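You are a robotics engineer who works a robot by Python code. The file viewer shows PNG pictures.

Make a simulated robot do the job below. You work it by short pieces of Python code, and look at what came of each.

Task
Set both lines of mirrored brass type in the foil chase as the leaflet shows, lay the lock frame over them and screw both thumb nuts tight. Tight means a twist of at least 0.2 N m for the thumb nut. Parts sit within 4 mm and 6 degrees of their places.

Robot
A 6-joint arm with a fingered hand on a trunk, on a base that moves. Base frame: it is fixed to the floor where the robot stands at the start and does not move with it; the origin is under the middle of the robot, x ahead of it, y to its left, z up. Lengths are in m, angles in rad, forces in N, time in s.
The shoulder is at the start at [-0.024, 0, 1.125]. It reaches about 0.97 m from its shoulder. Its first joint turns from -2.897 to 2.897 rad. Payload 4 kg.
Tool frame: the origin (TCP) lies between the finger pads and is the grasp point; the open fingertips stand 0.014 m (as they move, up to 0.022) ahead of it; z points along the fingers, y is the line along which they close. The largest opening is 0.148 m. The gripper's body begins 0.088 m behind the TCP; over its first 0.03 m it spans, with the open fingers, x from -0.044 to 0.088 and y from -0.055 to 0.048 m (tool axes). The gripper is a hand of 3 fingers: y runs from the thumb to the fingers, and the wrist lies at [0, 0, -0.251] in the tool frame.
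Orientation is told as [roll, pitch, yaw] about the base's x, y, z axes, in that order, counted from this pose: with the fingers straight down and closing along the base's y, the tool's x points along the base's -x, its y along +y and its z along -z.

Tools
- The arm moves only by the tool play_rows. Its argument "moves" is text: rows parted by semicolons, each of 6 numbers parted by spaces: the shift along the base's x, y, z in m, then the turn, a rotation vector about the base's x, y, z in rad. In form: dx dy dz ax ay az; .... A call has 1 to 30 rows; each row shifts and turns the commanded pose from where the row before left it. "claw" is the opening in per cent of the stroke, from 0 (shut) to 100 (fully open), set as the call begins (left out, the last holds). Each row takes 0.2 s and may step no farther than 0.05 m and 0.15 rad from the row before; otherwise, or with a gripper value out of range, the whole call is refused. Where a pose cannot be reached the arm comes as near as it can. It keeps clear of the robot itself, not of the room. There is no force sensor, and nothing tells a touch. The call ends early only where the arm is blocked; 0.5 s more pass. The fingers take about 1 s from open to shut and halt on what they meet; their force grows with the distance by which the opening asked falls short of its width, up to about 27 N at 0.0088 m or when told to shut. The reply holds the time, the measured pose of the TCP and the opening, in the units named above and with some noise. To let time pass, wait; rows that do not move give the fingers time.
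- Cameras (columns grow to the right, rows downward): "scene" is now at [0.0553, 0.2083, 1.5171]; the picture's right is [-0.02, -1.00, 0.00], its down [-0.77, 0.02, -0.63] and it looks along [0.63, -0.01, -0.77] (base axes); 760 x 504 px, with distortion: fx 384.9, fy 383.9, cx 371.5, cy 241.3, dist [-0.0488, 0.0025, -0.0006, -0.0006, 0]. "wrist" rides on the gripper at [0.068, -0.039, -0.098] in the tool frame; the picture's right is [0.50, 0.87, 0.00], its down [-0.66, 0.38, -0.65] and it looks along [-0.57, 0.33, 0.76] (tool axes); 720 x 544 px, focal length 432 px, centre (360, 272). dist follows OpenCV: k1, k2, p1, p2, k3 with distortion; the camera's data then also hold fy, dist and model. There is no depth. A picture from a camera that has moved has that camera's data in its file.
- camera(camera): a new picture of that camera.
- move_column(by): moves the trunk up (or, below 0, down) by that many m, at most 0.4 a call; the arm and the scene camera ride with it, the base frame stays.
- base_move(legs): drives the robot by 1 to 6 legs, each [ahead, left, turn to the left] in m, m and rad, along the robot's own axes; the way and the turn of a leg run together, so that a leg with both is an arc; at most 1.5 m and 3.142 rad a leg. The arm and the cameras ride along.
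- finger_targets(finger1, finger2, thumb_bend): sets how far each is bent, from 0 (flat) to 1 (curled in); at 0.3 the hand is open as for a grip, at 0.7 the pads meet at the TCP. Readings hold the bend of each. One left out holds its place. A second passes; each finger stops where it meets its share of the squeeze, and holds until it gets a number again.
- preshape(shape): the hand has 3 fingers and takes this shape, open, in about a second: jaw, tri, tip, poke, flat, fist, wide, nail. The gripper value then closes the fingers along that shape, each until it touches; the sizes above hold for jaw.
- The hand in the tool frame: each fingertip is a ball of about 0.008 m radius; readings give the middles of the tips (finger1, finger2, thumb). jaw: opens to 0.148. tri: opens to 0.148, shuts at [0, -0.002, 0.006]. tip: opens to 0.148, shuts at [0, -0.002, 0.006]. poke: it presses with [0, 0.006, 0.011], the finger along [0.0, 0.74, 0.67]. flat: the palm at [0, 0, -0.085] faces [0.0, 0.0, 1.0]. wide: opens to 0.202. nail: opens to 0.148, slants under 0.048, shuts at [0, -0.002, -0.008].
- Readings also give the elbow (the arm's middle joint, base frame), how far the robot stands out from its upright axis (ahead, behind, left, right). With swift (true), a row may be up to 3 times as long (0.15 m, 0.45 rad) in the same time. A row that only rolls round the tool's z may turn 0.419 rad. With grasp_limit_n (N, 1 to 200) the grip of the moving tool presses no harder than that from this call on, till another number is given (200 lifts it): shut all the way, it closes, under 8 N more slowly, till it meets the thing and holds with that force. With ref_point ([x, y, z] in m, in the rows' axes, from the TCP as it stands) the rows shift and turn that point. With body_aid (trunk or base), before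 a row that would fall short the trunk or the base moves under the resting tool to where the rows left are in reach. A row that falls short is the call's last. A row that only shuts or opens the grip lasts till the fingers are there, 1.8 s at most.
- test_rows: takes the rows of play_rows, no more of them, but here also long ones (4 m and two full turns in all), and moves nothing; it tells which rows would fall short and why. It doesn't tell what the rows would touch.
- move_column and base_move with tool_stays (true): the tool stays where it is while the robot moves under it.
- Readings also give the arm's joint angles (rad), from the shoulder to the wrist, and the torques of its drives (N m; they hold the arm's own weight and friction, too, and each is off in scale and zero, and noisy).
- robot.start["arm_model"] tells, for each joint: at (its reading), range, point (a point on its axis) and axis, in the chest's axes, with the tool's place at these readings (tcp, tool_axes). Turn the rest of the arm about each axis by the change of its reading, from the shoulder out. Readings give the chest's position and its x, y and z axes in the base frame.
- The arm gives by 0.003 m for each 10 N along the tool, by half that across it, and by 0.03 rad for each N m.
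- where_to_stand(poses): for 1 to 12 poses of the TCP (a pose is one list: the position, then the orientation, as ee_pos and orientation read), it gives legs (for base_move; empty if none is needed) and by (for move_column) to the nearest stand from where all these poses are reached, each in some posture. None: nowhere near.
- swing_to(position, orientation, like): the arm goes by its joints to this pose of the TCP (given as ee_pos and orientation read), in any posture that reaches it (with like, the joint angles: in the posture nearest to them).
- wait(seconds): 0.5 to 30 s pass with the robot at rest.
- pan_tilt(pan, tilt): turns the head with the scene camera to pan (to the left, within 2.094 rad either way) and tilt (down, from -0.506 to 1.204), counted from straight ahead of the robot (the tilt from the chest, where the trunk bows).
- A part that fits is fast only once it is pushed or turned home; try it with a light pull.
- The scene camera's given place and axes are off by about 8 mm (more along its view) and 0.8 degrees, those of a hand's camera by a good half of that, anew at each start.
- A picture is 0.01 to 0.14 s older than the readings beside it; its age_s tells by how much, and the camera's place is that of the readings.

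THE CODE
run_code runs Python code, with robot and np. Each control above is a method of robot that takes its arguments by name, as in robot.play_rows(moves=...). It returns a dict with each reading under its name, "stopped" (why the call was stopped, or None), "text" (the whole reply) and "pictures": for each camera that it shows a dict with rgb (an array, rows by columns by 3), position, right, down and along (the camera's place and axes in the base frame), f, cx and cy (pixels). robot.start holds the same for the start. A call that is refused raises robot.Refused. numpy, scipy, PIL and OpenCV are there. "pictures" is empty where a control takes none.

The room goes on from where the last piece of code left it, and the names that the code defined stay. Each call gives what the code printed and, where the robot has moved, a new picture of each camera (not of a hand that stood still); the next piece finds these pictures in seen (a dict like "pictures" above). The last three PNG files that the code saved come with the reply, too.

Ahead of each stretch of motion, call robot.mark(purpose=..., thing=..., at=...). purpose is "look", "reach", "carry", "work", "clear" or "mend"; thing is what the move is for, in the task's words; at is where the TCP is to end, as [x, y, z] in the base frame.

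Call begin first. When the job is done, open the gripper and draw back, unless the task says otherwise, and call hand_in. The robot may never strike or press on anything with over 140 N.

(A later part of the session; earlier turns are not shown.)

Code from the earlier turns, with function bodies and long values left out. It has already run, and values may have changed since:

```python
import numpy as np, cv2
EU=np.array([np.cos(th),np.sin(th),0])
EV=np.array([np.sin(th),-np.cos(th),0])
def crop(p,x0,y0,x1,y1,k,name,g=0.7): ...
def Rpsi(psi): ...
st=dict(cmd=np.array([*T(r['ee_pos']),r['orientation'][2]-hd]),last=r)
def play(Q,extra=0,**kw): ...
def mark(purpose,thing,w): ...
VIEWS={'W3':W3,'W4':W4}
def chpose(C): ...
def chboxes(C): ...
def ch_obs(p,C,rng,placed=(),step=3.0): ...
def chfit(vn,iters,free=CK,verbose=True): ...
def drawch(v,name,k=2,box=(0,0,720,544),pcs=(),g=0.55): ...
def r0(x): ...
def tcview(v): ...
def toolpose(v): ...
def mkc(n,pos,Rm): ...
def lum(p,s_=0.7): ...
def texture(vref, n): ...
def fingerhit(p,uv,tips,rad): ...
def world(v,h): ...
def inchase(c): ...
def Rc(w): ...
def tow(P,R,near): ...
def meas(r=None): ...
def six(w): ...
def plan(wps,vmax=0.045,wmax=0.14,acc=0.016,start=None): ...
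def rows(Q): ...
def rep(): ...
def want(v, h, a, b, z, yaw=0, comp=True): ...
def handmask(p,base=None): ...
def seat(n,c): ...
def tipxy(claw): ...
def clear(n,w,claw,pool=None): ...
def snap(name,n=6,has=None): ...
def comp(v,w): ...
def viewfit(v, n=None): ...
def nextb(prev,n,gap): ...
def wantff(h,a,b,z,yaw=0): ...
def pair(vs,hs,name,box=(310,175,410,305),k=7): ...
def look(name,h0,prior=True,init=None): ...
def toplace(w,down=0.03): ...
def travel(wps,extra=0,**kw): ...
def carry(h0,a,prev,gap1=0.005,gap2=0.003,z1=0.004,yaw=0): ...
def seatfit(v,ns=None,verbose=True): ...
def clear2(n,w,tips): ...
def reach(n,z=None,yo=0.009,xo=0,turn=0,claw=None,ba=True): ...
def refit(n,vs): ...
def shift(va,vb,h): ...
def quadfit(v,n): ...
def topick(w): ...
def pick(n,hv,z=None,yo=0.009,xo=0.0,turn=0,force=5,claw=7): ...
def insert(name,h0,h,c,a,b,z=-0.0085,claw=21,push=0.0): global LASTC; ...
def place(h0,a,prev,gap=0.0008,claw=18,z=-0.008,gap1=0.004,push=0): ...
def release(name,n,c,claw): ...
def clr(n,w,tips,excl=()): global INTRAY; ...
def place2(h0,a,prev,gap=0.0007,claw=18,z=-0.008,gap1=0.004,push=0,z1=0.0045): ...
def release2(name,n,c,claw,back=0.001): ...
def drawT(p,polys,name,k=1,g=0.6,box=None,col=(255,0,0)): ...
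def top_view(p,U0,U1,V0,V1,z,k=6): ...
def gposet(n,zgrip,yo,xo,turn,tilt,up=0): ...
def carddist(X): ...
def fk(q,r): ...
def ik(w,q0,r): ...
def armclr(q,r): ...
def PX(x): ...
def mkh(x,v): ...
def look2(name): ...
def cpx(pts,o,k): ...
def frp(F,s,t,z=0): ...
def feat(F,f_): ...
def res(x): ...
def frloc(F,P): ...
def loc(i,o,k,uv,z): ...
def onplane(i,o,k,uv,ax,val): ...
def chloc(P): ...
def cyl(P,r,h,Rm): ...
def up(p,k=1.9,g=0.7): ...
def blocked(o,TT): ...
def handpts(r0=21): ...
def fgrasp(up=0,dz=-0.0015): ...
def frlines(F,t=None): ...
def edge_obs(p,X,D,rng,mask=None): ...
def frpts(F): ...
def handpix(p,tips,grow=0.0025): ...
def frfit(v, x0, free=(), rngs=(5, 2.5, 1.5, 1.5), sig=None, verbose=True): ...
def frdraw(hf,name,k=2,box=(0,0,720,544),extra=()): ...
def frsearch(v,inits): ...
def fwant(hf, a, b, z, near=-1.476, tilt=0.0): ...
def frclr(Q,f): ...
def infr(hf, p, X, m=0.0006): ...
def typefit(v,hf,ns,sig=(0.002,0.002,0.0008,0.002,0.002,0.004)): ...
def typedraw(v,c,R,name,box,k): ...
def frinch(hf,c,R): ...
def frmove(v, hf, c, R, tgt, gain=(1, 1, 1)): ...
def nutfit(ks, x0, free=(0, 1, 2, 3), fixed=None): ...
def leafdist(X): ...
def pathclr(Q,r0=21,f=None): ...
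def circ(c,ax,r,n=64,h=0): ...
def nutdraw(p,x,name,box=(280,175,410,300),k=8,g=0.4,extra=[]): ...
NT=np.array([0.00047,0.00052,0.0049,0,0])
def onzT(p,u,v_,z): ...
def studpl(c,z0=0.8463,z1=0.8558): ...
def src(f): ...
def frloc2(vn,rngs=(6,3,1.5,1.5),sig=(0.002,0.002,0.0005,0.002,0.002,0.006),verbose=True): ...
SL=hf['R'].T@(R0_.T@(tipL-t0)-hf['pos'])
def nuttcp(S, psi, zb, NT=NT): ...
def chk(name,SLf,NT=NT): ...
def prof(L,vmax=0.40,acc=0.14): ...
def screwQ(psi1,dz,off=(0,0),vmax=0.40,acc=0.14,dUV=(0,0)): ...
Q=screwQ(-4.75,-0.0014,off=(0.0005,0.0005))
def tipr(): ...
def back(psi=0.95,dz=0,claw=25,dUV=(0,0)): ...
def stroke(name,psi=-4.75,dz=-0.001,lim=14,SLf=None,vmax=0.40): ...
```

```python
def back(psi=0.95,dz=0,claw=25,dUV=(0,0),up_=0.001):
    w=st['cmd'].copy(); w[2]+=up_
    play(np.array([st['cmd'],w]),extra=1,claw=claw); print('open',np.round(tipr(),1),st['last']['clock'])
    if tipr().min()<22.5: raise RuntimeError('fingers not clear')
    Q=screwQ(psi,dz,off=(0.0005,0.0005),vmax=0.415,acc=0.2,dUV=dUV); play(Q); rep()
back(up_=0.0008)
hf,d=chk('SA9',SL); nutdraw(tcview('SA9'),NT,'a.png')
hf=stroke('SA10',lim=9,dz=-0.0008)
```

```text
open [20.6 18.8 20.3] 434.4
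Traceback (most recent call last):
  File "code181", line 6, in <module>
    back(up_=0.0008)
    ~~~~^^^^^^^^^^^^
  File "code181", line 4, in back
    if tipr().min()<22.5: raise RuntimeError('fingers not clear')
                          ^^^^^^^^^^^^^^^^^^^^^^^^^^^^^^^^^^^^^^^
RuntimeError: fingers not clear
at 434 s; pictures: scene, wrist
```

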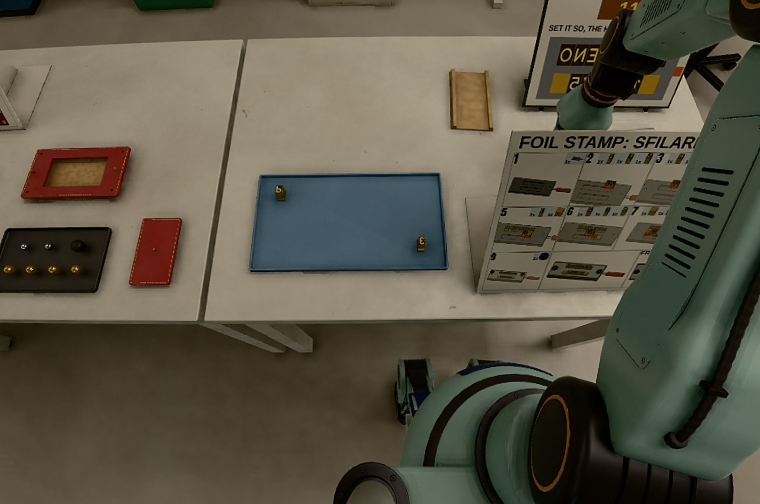

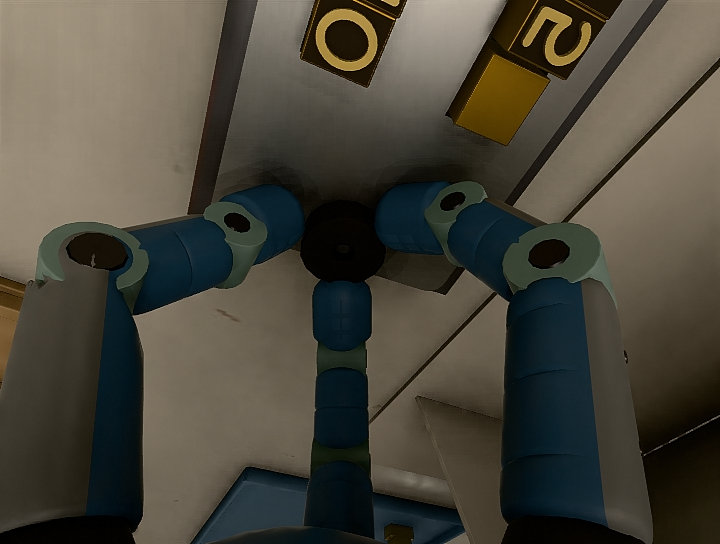

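```python
rep(); print(st['last']['bend'],st['last']['joint torques'])
hf,d=chk('SA9',SL); nutdraw(tcview('SA9'),NT,'a.png',box=(240,150,450,340),k=5)
```

```text
t 434.4 at [ 0.377   0.3085  0.8612 -4.7424] err mm [ 0.5  1.9 -0.1] mrad [8. 3. 3.] w 0.034 q7 2.841 tips [[17.9, 10.2, 3.2], [-16.2, 9.5, 2.5], [-0.6, -20.3, 3.7]]
[0.64, 0.65, 0.61] [1.0, -21.33, 0.19, -6.72, -0.04, -0.39, 0.03]
SA9 frame in tool [107.37 -12.83  15.07] deg [ -0.04  -0.45 172.83] {} n 80 mad 0.10
stud tip in tool [0.07 0.09 5.54]  stud - nut bottom (U,V,z) mm [0.39 0.49 9.16] stud world [0.3769 0.3084 0.8557] tq [1.0, -21.33, 0.19, -6.72, -0.04, -0.39, 0.03]
at 434 s; pictures: a.png
```

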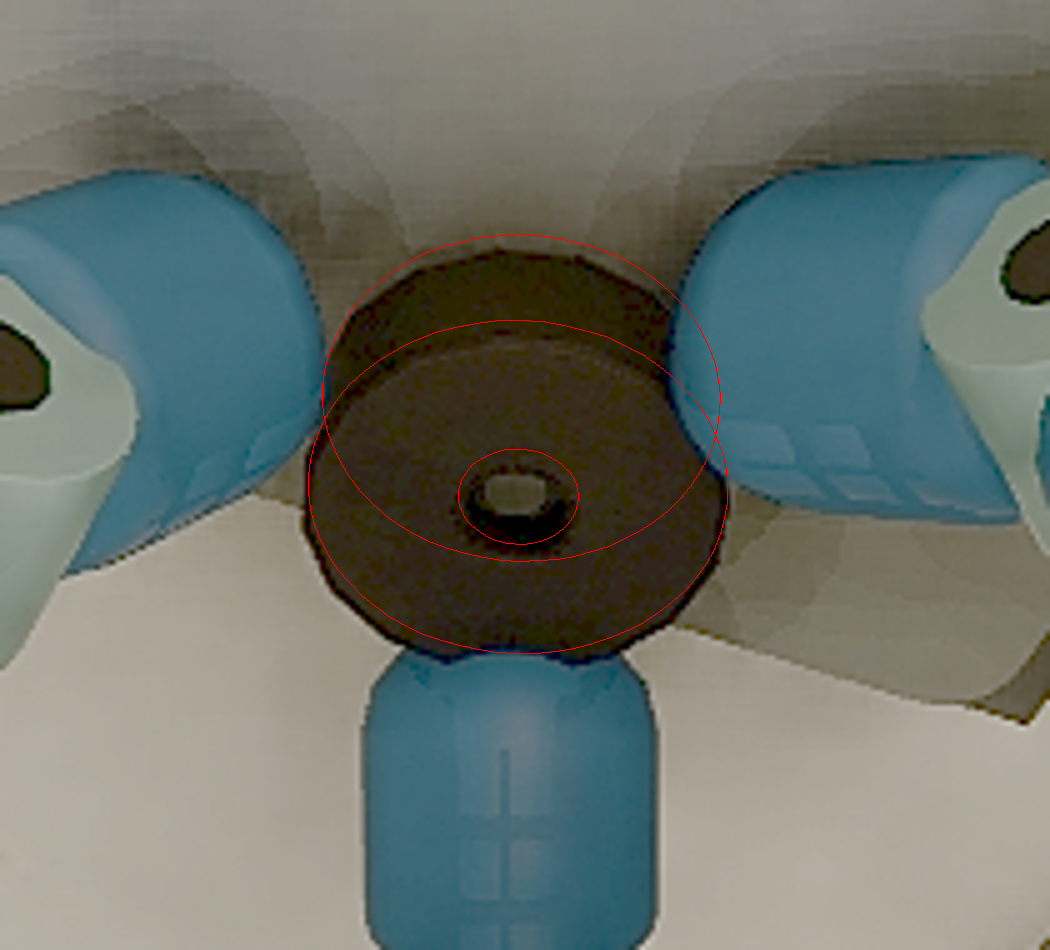

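```python
r=robot.play_rows(moves='0 0 0 0 0 0',claw=28); st['last']=r; rep(); print(np.round(tipr(),1), r['bend'], r['joint torques'])
```

```text
t 435.1 at [ 0.3765  0.3076  0.8616 -4.7424] err mm [0.  1.  0.3] mrad [8. 2. 2.] w 0.0429 q7 2.841 tips [[25.9, 15.2, 6.2], [-24.7, 15.2, 6.5], [-0.1, -29.6, 5.6]]
[30.  29.  29.6] [0.58, 0.58, 0.58] [1.25, -20.48, 0.43, -5.8, -0.19, 0.06, 0.1]
at 435 s; pictures: scene, wrist
```

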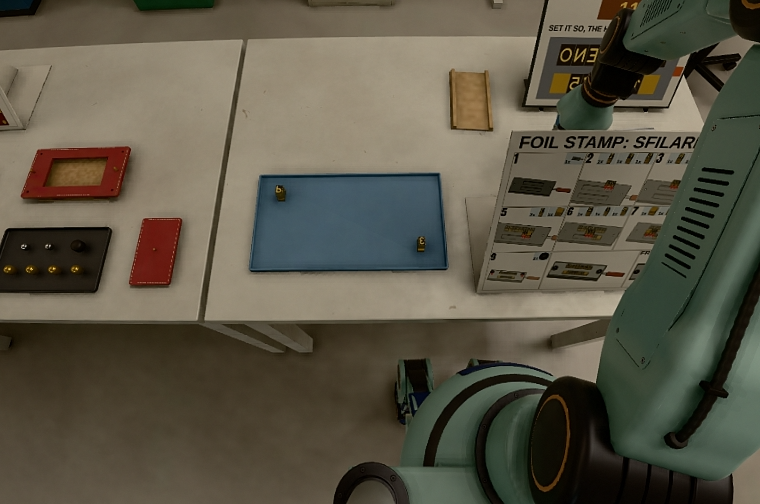

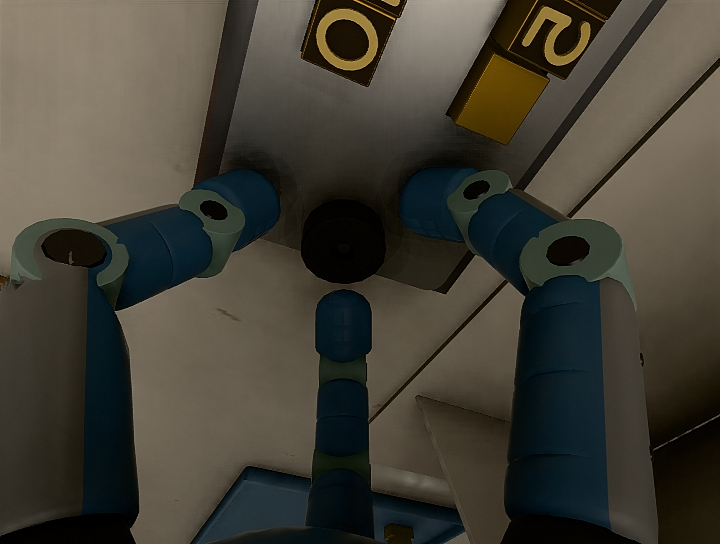

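```python
H=handpts(30)*1000; dd=np.hypot(np.maximum(48.4-np.hypot(H[:,0],H[:,1]),0),np.maximum(1.5-H[:,2],0))-H[:,3]; print('clearance to type',dd.min())
assert dd.min()>4
def rollback(psi=0.95,hop=0.0015,dz=0):
    Q=screwQ(psi,dz,off=(0.0005,0.0005),vmax=0.415,acc=0.2); n=len(Q); i=np.arange(n); Q[:,2]+=hop*np.minimum(1,np.minimum(i/1.5,(n-1-i)/3)); play(Q); rep()
rollback(dz=0.0003)
hf,d=chk('SA10',SL); nutdraw(tcview('SA10'),NT,'a.png')
hf=stroke('SA11',lim=9,dz=-0.0006)
```

```text
clearance to type 4.281539373488815
t 438.7 at [0.3762 0.3075 0.8616 0.9588] err mm [0.  0.7 0. ] mrad [9. 5. 1.] w 0.0418 q7 -2.868 tips [[24.6, 14.1, 6.9], [-24.7, 15.2, 6.5], [-0.1, -29.6, 5.6]]
SA10 frame in tool [ 82.12 -69.72  15.37] deg [  0.03  -0.5  139.29] {} n 72 mad 0.19
stud tip in tool [-0.18  0.37  6.15]  stud - nut bottom (U,V,z) mm [0.43 0.55 8.55] stud world [0.3766 0.3072 0.8555] tq [1.23, -21.45, 0.25, -5.79, -0.21, 0.13, 0.09]
shut [19.3 17.2 17.9] 0.0216 440.3 [1.08, -20.29, 0.34, -4.51, -0.15, 0.48, 0.08]
t 444.1 at [ 0.3764  0.3084  0.8629 -4.7444] err mm [-0.2  1.8  1.9] mrad [ 6.  3. -5.] w 0.0212 q7 2.829 tips [[17.4, 10.1, 6.0], [-15.9, 7.8, 6.3], [-0.6, -17.9, 5.9]]
SA11 frame in tool [107.67 -12.23  14.76] deg [  0.5   -0.14 172.98] {} n 80 mad 0.15
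stud tip in tool [0.28 0.39 5.88]  stud - nut bottom (U,V,z) mm [0.13 0.16 8.82] stud world [0.3761 0.308  0.857 ] tq [0.99, -20.51, 0.37, -5.68, -0.19, 0.39, 0.18]
at 444 s; pictures: scene, wrist, a.png, b.png
```

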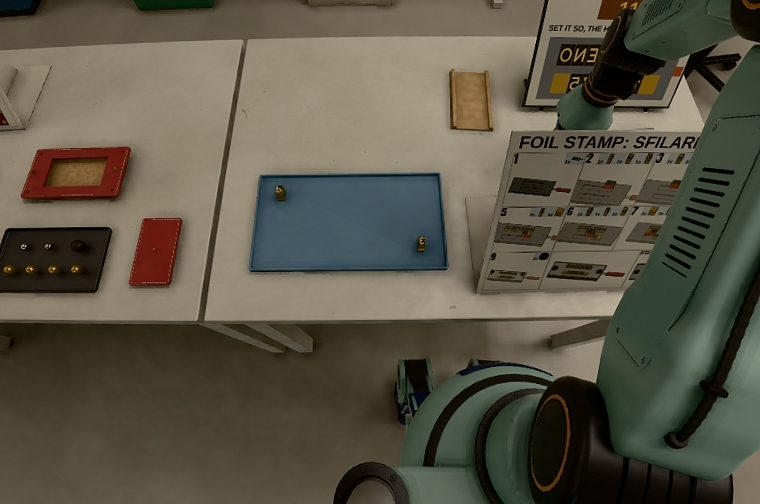

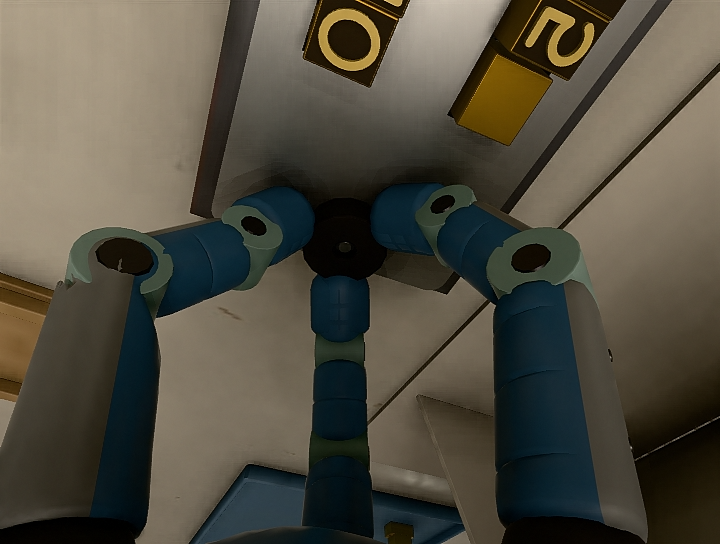

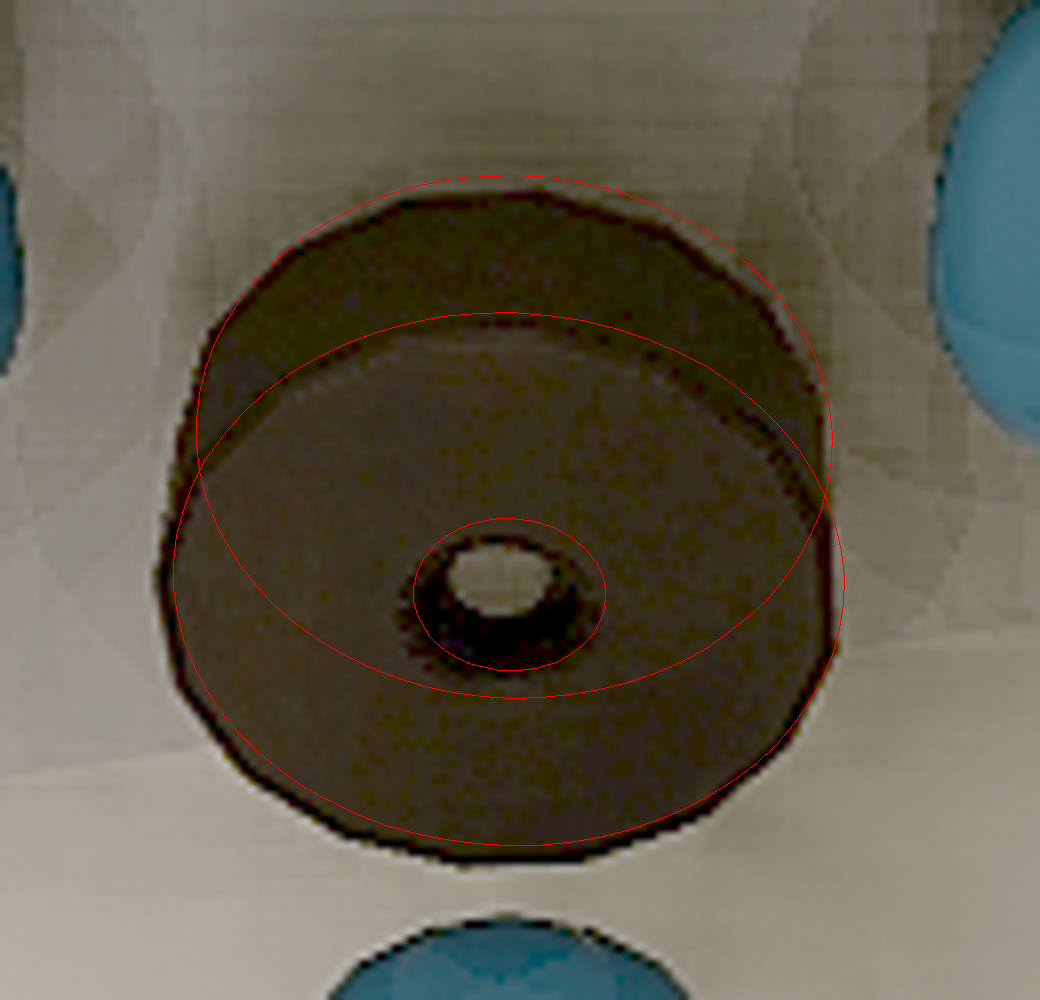

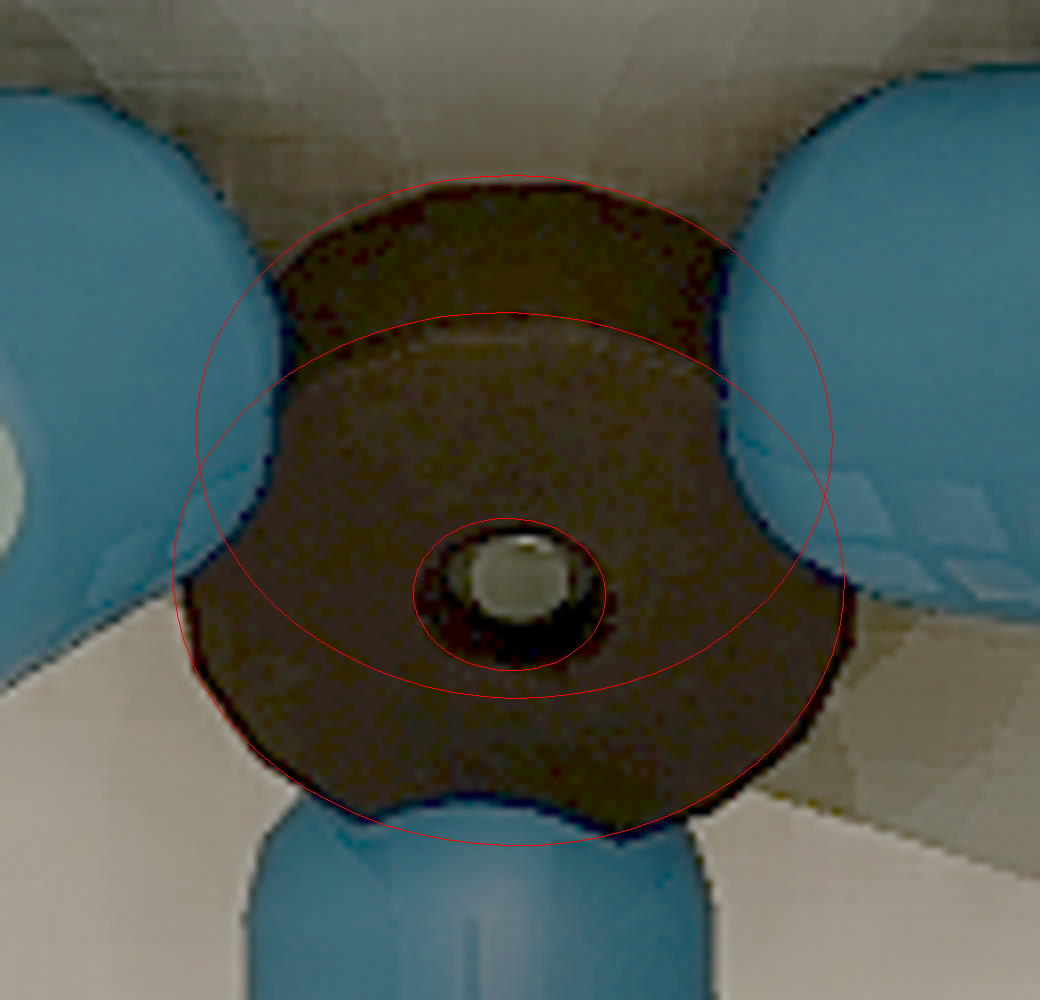

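```python
def release(claw=28):
    r=robot.play_rows(moves='0 0 0 0 0 0',claw=claw); st['last']=r; print('open',np.round(tipr(),1),r['clock'])
    if tipr().min()<23.5: raise RuntimeError('fingers not clear')
def shut(lim):
    r=robot.play_rows(moves='0 0 0 0 0 0',claw=0,grasp_limit_n=lim); st['last']=r; print('shut',np.round(tipr(),1),r['width'],r['clock'],r['joint torques']); return r
def tipang():
    t=np.array(st['last']['fingertips'])[:,:2]; t=t-t.mean(0); a=np.arctan2(t[:,1],t[:,0])-np.radians([30,150,-90]); return np.degrees(a.mean())
def turn(dpsi,dz=None,vmax=0.40,acc=0.14):
    Q=screwQ(st['cmd'][3]+dpsi,dpsi/(2*np.pi)*0.0007 if dz is None else dz,off=(0.0005,0.0005),vmax=vmax,acc=acc); play(Q); r=st['last']
    print('psi %.2f'%st['cmd'][3],'lag %.3f'%(meas()[3]-st['cmd'][3]),'tq',r['joint torques'],'windup deg %.1f'%tipang(),np.round(tipr(),1)); return r['joint torques'][6]
release(); rollback(dz=0.0004)
hf,d=chk('SA12',SL); nutdraw(tcview('SA12'),NT,'a.png')
shut(14); print(tipang())
mark('work','thumb nut',st['cmd'])
tq=turn(-2.6)
hf,d=chk('SA13',SL); nutdraw(tcview('SA13'),NT,'b.png')
```

```text
open [21.3 19.1 25.1] 445.6
Traceback (most recent call last):
  File "code185", line 11, in <module>
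    release(); rollback(dz=0.0004)
    ~~~~~~~^^
  File "code185", line 3, in release
    if tipr().min()<23.5: raise RuntimeError('fingers not clear')
                          ^^^^^^^^^^^^^^^^^^^^^^^^^^^^^^^^^^^^^^^
RuntimeError: fingers not clear
at 446 s; pictures: scene, wrist
```

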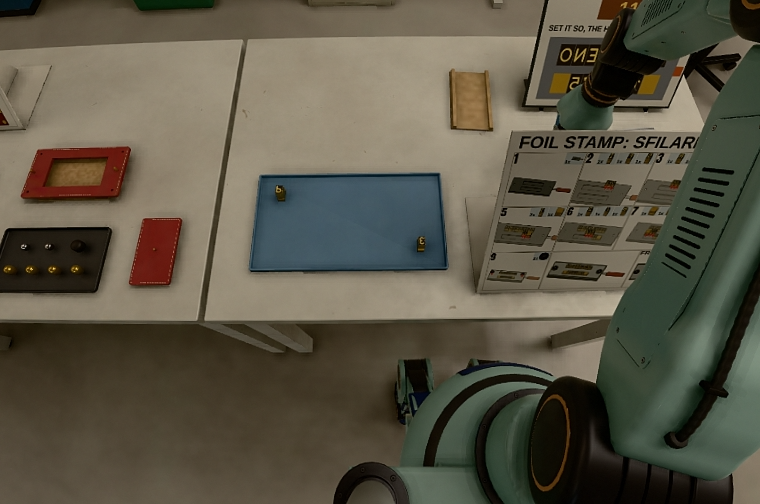

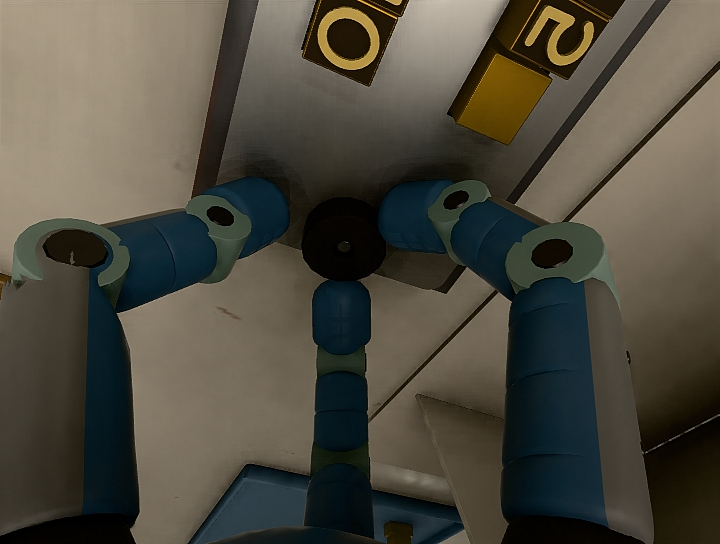

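```python
rep(); print(st['last']['bend'])
r=robot.play_rows(moves='0 0 0 0 0 0',claw=28); st['last']=r; rep(); print(np.round(tipr(),1), r['bend'], r['joint torques'])
```

```text
t 445.6 at [ 0.3764  0.3081  0.8628 -4.7414] err mm [-0.1  1.5  1.8] mrad [ 9.  5. -4.] w 0.0401 q7 2.829 tips [[18.0, 11.4, 3.1], [-16.2, 10.1, 3.1], [-0.2, -25.1, 4.5]]
[0.64, 0.65, 0.59]
t 446.3 at [ 0.3764  0.3081  0.8631 -4.7414] err mm [-0.1  1.5  2.1] mrad [ 9.  5. -4.] w 0.0425 q7 2.829 tips [[25.3, 15.1, 6.4], [-25.9, 15.6, 6.7], [-0.4, -29.8, 6.3]]
[29.5 30.2 29.8] [0.58, 0.58, 0.59] [1.03, -20.29, 0.23, -6.35, -0.23, 0.08, 0.15]
at 446 s; pictures: scene, wrist
```

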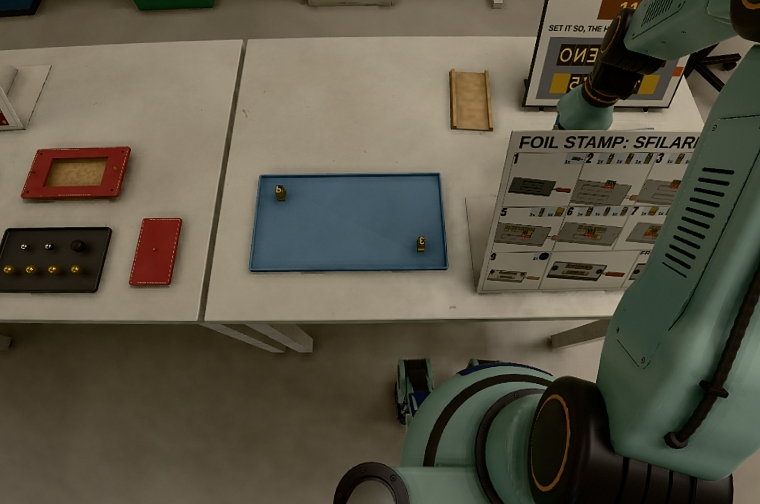

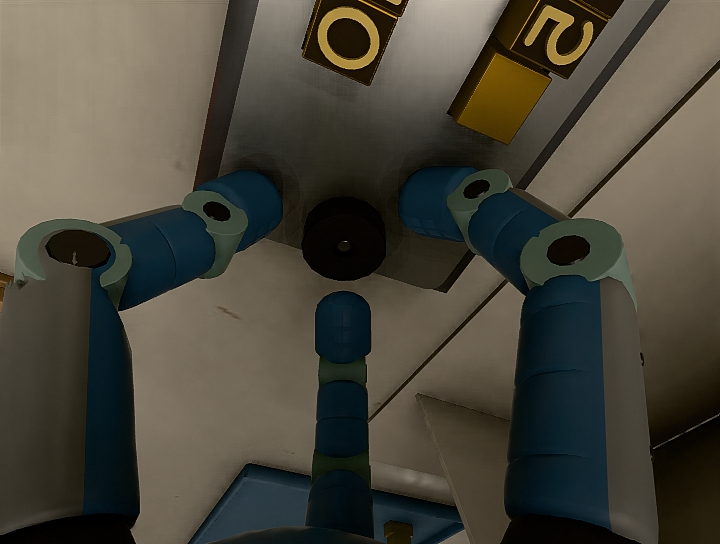

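```python
def release(claw=26):
    for k in range(3):
        r=robot.play_rows(moves='0 0 0 0 0 0',claw=claw); st['last']=r; print('open',np.round(tipr(),1),r['clock'])
        if tipr().min()>24: return
    raise RuntimeError('fingers not clear')
rollback(dz=0.0004)
hf,d=chk('SA12',SL); nutdraw(tcview('SA12'),NT,'a.png')
shut(14); print(tipang())
mark('work','thumb nut',st['cmd'])
tq=turn(-2.6)
hf,d=chk('SA13',SL); nutdraw(tcview('SA13'),NT,'b.png')
```

```text
t 449.9 at [0.377  0.3088 0.8628 0.9628] err mm [0.8 2.  1.4] mrad [13.  3. -1.] w 0.0425 q7 -2.871 tips [[25.0, 15.3, 6.4], [-25.9, 15.6, 6.7], [-0.4, -29.8, 6.3]]
SA12 frame in tool [ 82.57 -69.3   15.53] deg [  0.11  -0.4  139.6 ] {} n 77 mad 0.27
stud tip in tool [-0.13  0.33  6.37]  stud - nut bottom (U,V,z) mm [0.36 0.53 8.33] stud world [0.3773 0.3086 0.8564] tq [1.03, -21.65, 0.39, -6.01, -0.13, -0.02, 0.11]
shut [18.7 18.3 17.9] 0.0226 451.2 [1.04, -20.84, 0.18, -6.11, -0.2, 0.05, 0.08]
0.36097941957883944
psi -1.65 lag 0.006 tq [-0.13, -21.23, 0.45, -5.94, 0.33, 0.06, 0.17] windup deg 0.4 [18.6 18.6 16.9]
SA13 frame in tool [-106.72   18.73   14.92] deg [-0.4  -0.06 -9.31] {} n 176 mad 0.16
stud tip in tool [0.03 1.78 5.58]  stud - nut bottom (U,V,z) mm [-0.52  1.3   9.11] stud world [0.3752 0.3076 0.8554] tq [-0.13, -21.23, 0.45, -5.94, 0.33, 0.06, 0.17]
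at 453 s; pictures: scene, wrist, a.png, b.png
```

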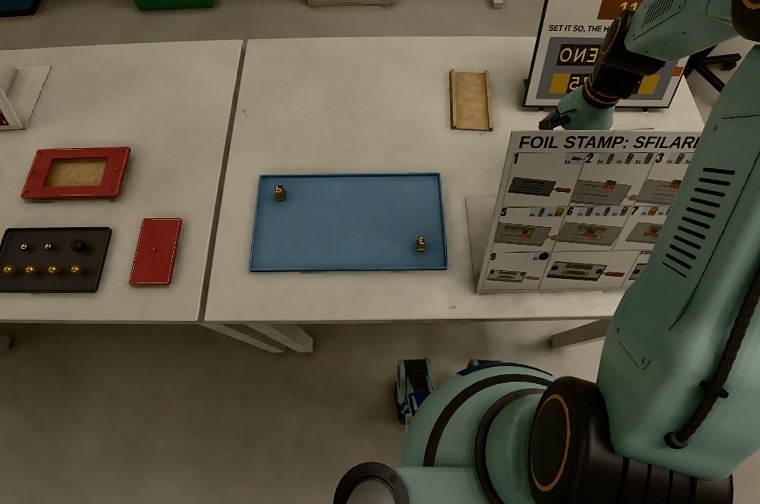

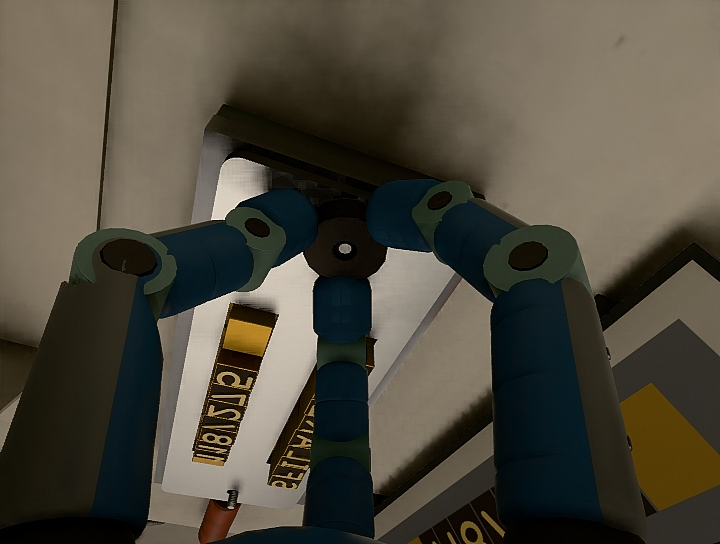

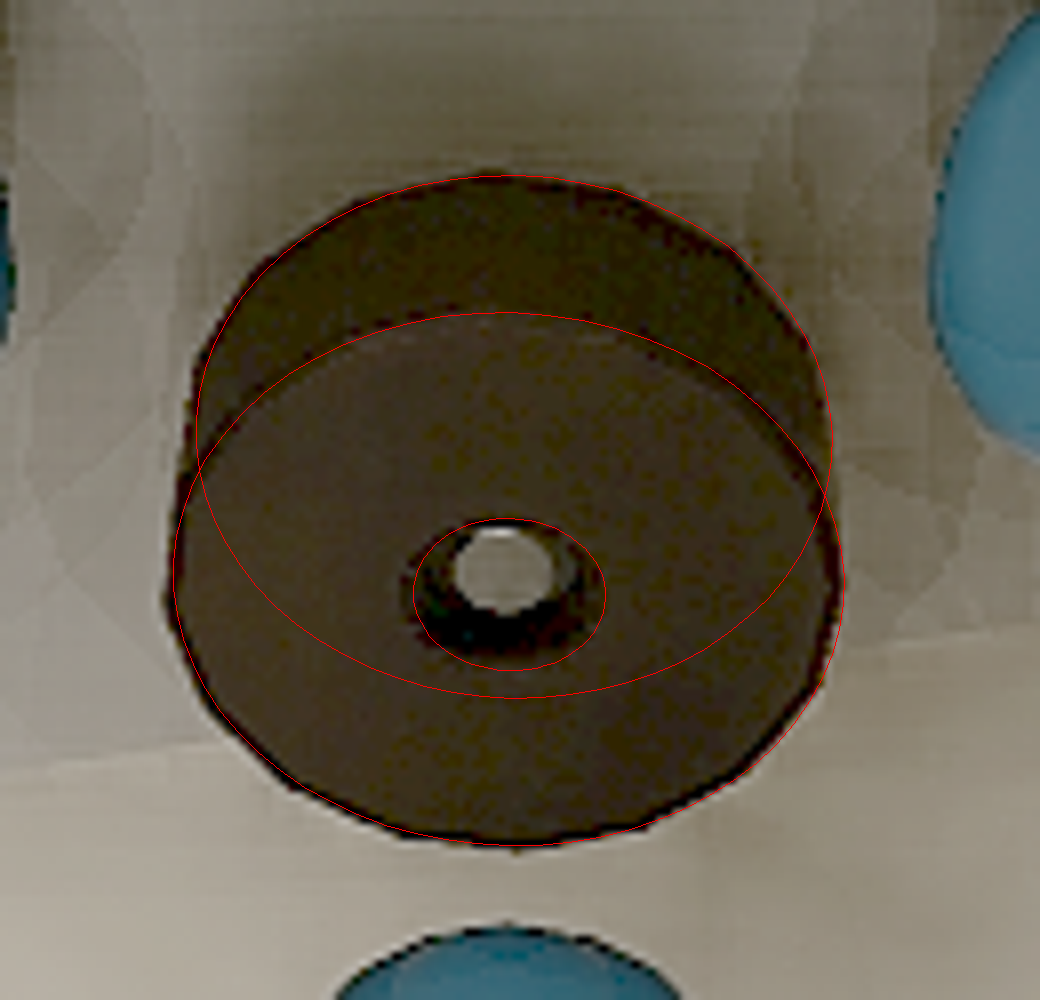

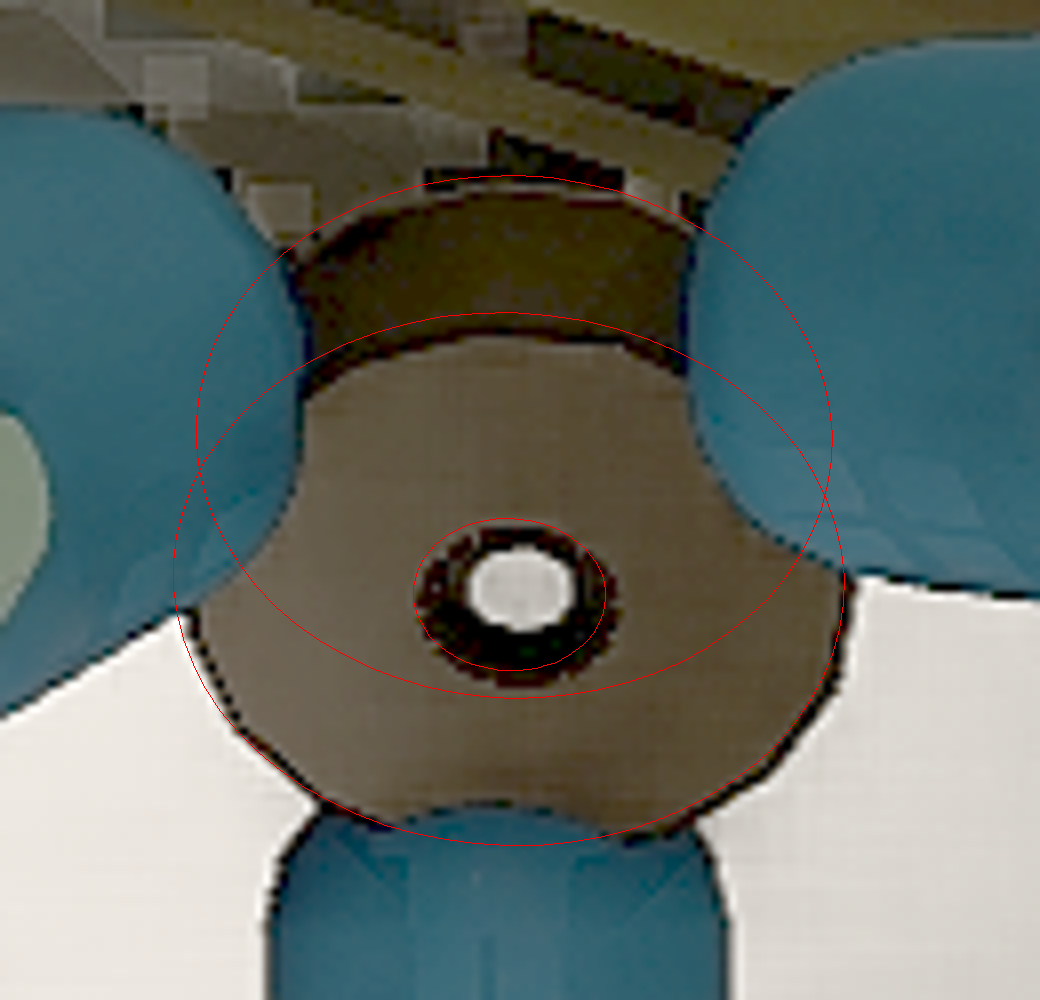

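```python
while st['cmd'][3]>-4.7:
    tq=turn(max(-0.78,-4.78-st['cmd'][3]),acc=0.2)
    if tq>0.27: break
hf,d=chk('SA14',SL); nutdraw(tcview('SA14'),NT,'b.png')
```

```text
psi -2.43 lag 0.005 tq [0.56, -22.14, 0.15, -7.26, 0.01, -0.63, 0.1] windup deg 0.3 [19.5 18.6 15.9]
psi -3.21 lag 0.006 tq [3.1, -21.44, 0.37, -7.03, -0.45, -0.18, 0.14] windup deg 0.7 [18.1 18.6 15. ]
psi -3.99 lag 0.006 tq [1.93, -21.02, 0.53, -5.05, -0.24, 0.63, 0.11] windup deg -0.9 [19.4 18.6 15.8]
psi -4.77 lag 0.010 tq [1.27, -21.17, 0.28, -4.73, -0.3, 0.57, 0.11] windup deg -0.9 [19.4 18.6 15.8]
SA14 frame in tool [107.19 -13.81  14.85] deg [  0.07   0.24 171.88] {} n 80 mad 0.13
stud tip in tool [0.1  0.83 5.41]  stud - nut bottom (U,V,z) mm [ 0.37 -0.32  9.29] stud world [0.3771 0.3073 0.856 ] tq [1.27, -21.17, 0.28, -4.73, -0.3, 0.57, 0.11]
at 458 s; pictures: scene, wrist, b.png
```

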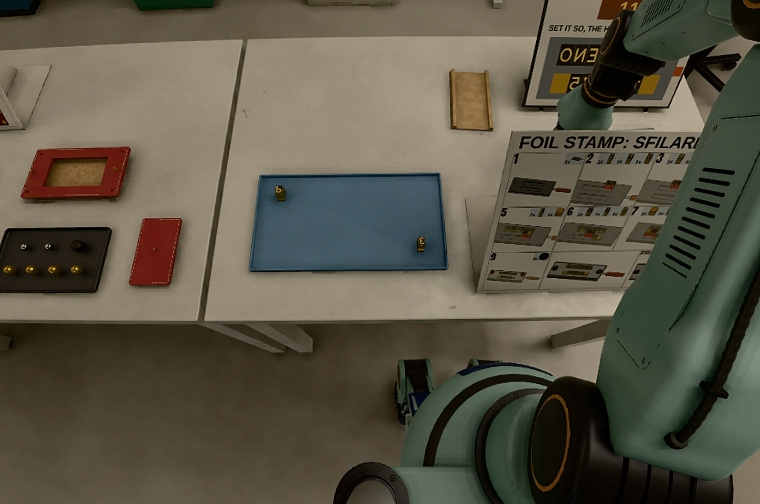

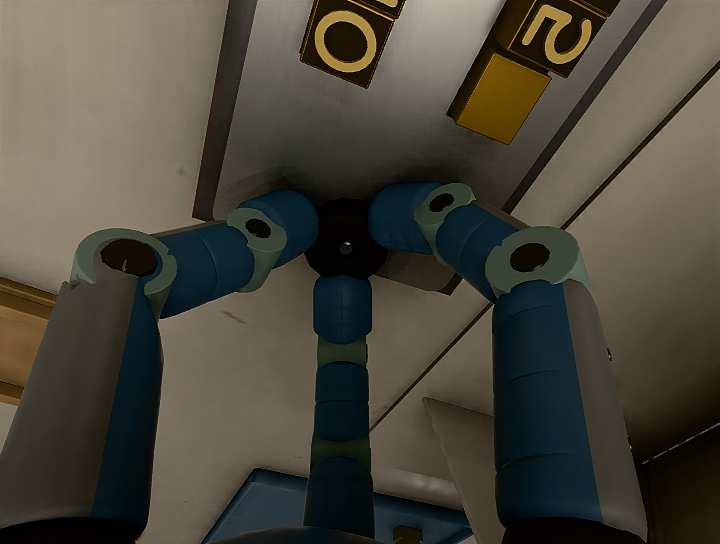

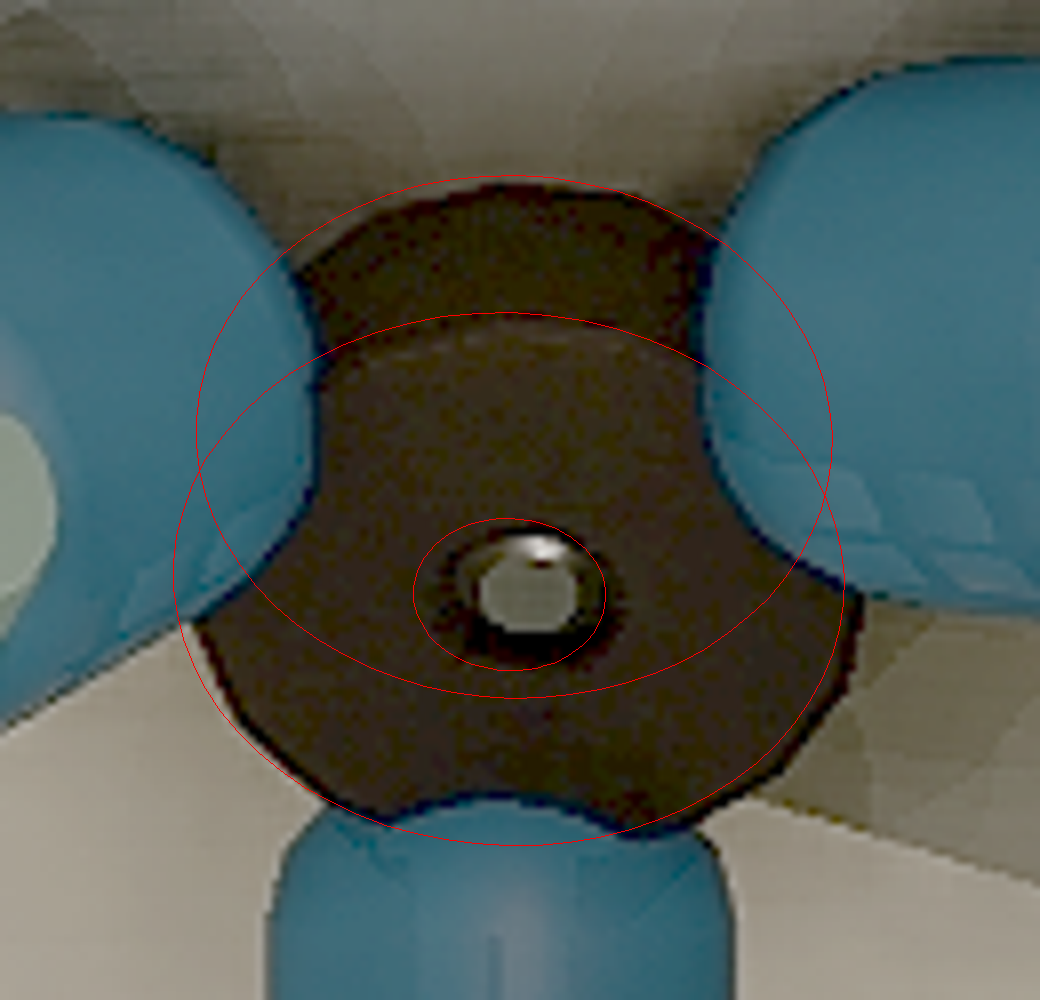

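```python
release(); rollback(dz=0.0003)
hf,d=chk('SA15',SL); nutdraw(tcview('SA15'),NT,'a.png')
shut(18); print(tipang())
mark('work','thumb nut',st['cmd'])
tq=turn(-1.2,acc=0.18)
while st['cmd'][3]>-4.7 and tq<0.25:
    tq=turn(max(-0.7,-4.78-st['cmd'][3]),acc=0.2)
hf,d=chk('SA16',SL); nutdraw(tcview('SA16'),NT,'b.png')
```

```text
open [29.1 23.8 26.9] 459.2
open [27.7 28.8 27.6] 460.0
t 463.7 at [0.3763 0.3074 0.8623 0.9568] err mm [0.2 0.6 1.2] mrad [ 7. -1. -1.] w 0.0384 q7 -2.868 tips [[24.9, 12.8, 5.9], [-24.1, 13.9, 6.0], [-0.5, -26.0, 4.8]]
SA15 frame in tool [ 81.96 -69.89  15.55] deg [  0.04  -0.09 139.34] {} n 78 mad 0.27
stud tip in tool [-0.43  0.07  6.14]  stud - nut bottom (U,V,z) mm [0.47 0.89 8.56] stud world [0.3767 0.3076 0.8562] tq [0.55, -20.02, 0.2, -5.19, -0.09, 0.0, 0.11]
shut [22.8 21.8 20.1] 0.0249 464.4 [0.95, -19.51, 0.45, -5.04, -0.1, 0.35, 0.06]
-0.5111260854470207
psi -0.25 lag 0.003 tq [-0.41, -20.11, 0.37, -4.96, 0.21, 0.6, 0.16] windup deg -2.7 [18.4 18.2 17.1]
psi -0.95 lag 0.010 tq [0.5, -20.14, 0.46, -5.53, 0.27, 0.55, 0.19] windup deg -2.7 [18.4 18.2 17.1]
psi -1.65 lag 0.006 tq [-0.49, -20.23, 0.61, -5.62, 0.47, 0.37, 0.14] windup deg -3.5 [18.5 18.2 17.1]
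psi -2.35 lag 0.010 tq [-1.07, -21.6, 0.21, -6.68, 0.85, -0.41, 0.31] windup deg -6.8 [20.4 16.  16. ]
SA16 frame in tool [-68.38  83.51  14.3 ] deg [ -0.21  -0.28 -49.38] {} n 131 mad 0.16
stud tip in tool [2.47 1.84 5.41]  stud - nut bottom (U,V,z) mm [0.5  2.35 9.29] stud world [0.3763 0.3088 0.8563] tq [-1.07, -21.6, 0.21, -6.68, 0.85, -0.41, 0.31]
at 470 s; pictures: scene, wrist, a.png, b.png
```

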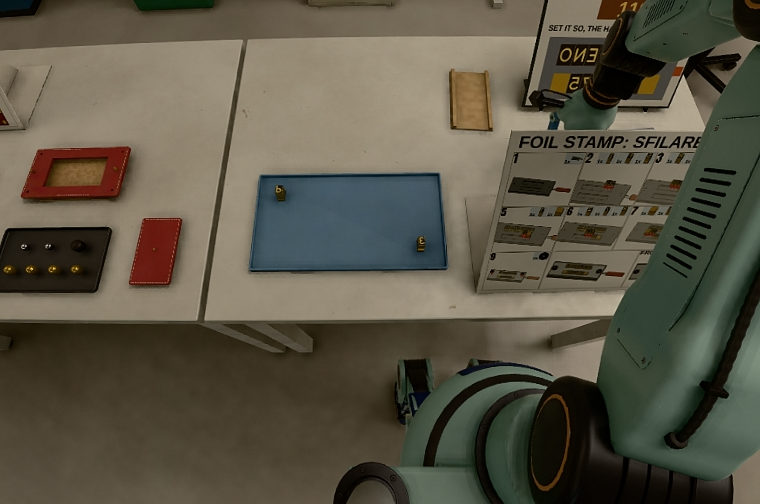

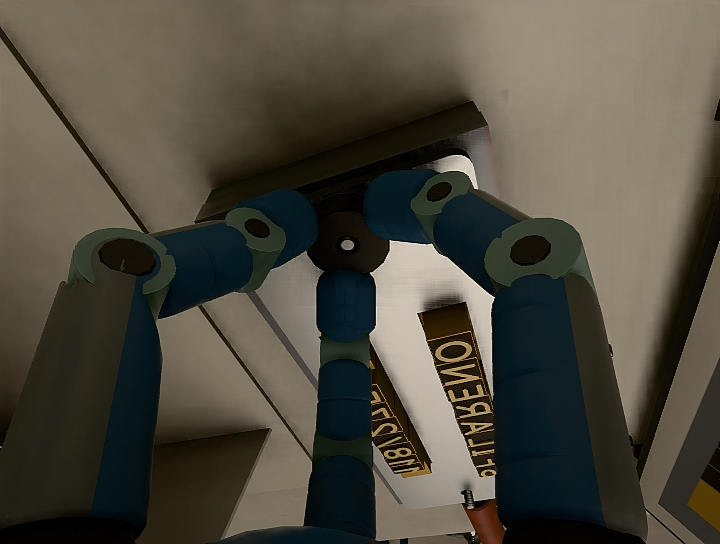

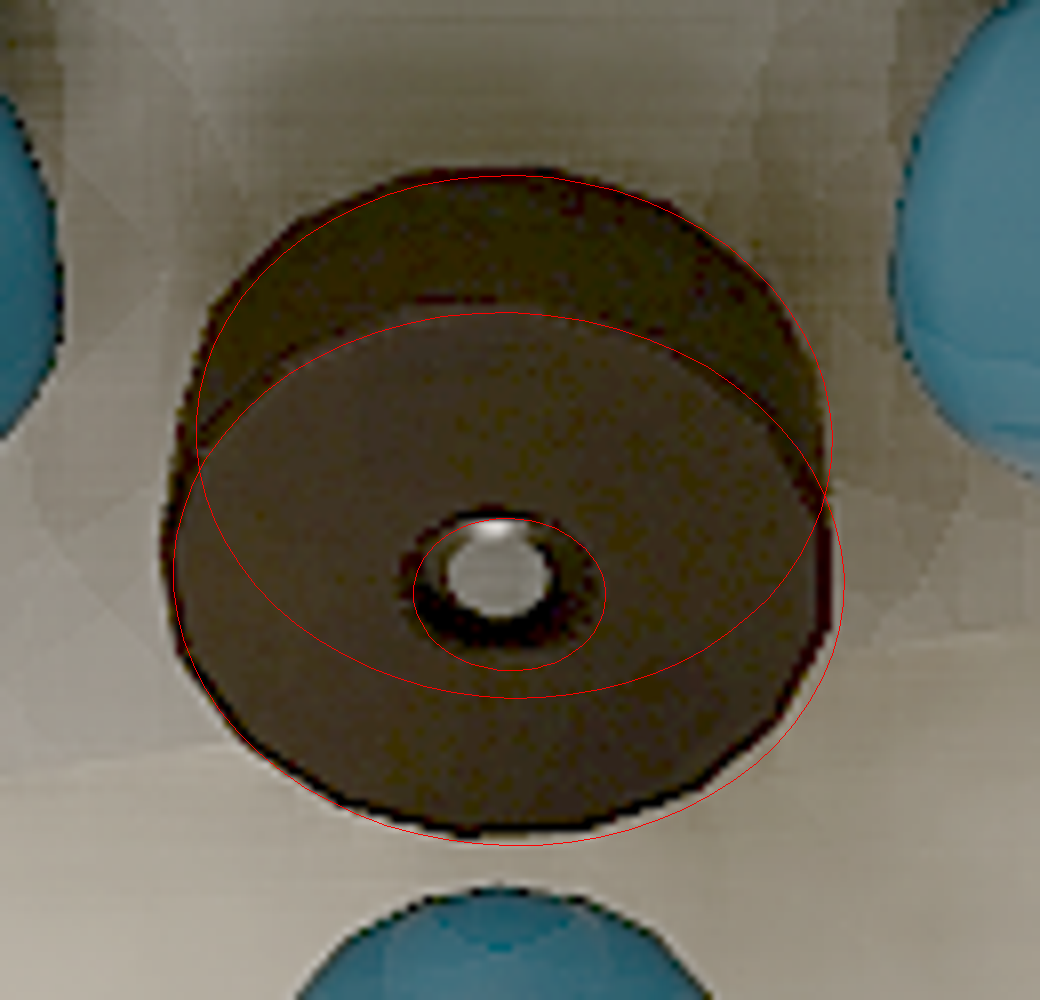

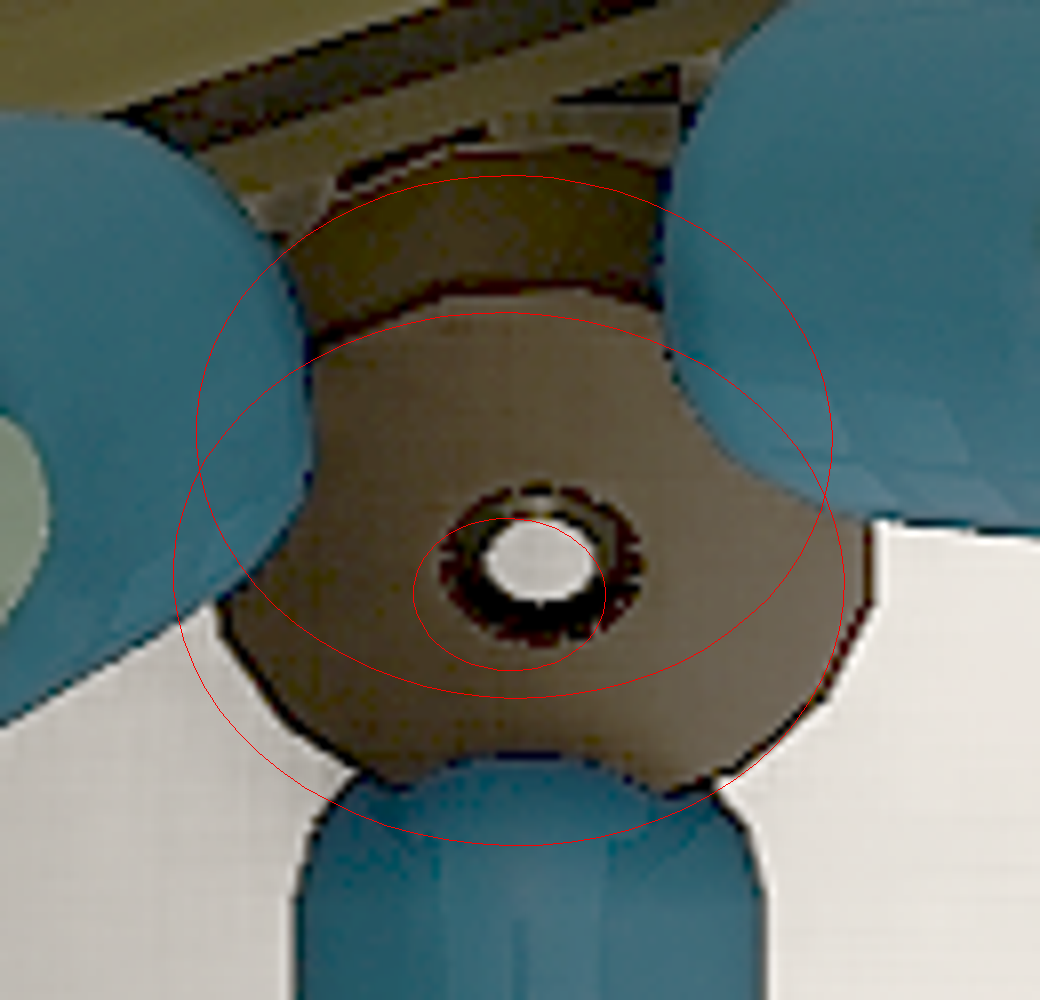

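```python
def tighten(dpsi,lim=None):
    w=st['cmd'].copy(); w1=w.copy(); w1[3]+=dpsi/2; w2=w.copy(); w2[3]+=dpsi
    kw={} if lim is None else dict(claw=0,grasp_limit_n=lim)
    play(np.array([w,w1,w2]),**kw); r=st['last']
    print('psi %.2f'%st['cmd'][3],'lag %.3f'%(meas()[3]-st['cmd'][3]),'tq',r['joint torques'],'windup deg %.1f'%tipang(),np.round(tipr(),1),r['fingertips']); return r['joint torques'][6]
tq=tighten(-0.2,lim=24)
hf,d=chk('SA17',SL); nutdraw(tcview('SA17'),NT,'b.png')
crop(VIEWS['SA16'],420,470,540,544,8,'a.png',0.5)
```

```text
psi -2.55 lag 0.017 tq [-0.73, -23.19, 0.41, -8.77, 0.7, -1.06, 0.48] windup deg -6.8 [20.4 16.  16. ] [[0.0193, 0.0066, 0.0045], [-0.0131, 0.0092, 0.0047], [-0.0008, -0.016, 0.0047]]
SA17 frame in tool [-50.74  96.01  14.44] deg [ -0.5    0.14 -60.48] {} n 115 mad 0.08
stud tip in tool [2.99 2.22 5.17]  stud - nut bottom (U,V,z) mm [0.04 3.12 9.5 ] stud world [0.3762 0.3079 0.8563] tq [-0.73, -23.19, 0.41, -8.77, 0.7, -1.06, 0.48]
at 470 s; pictures: scene, wrist, b.png, a.png
```

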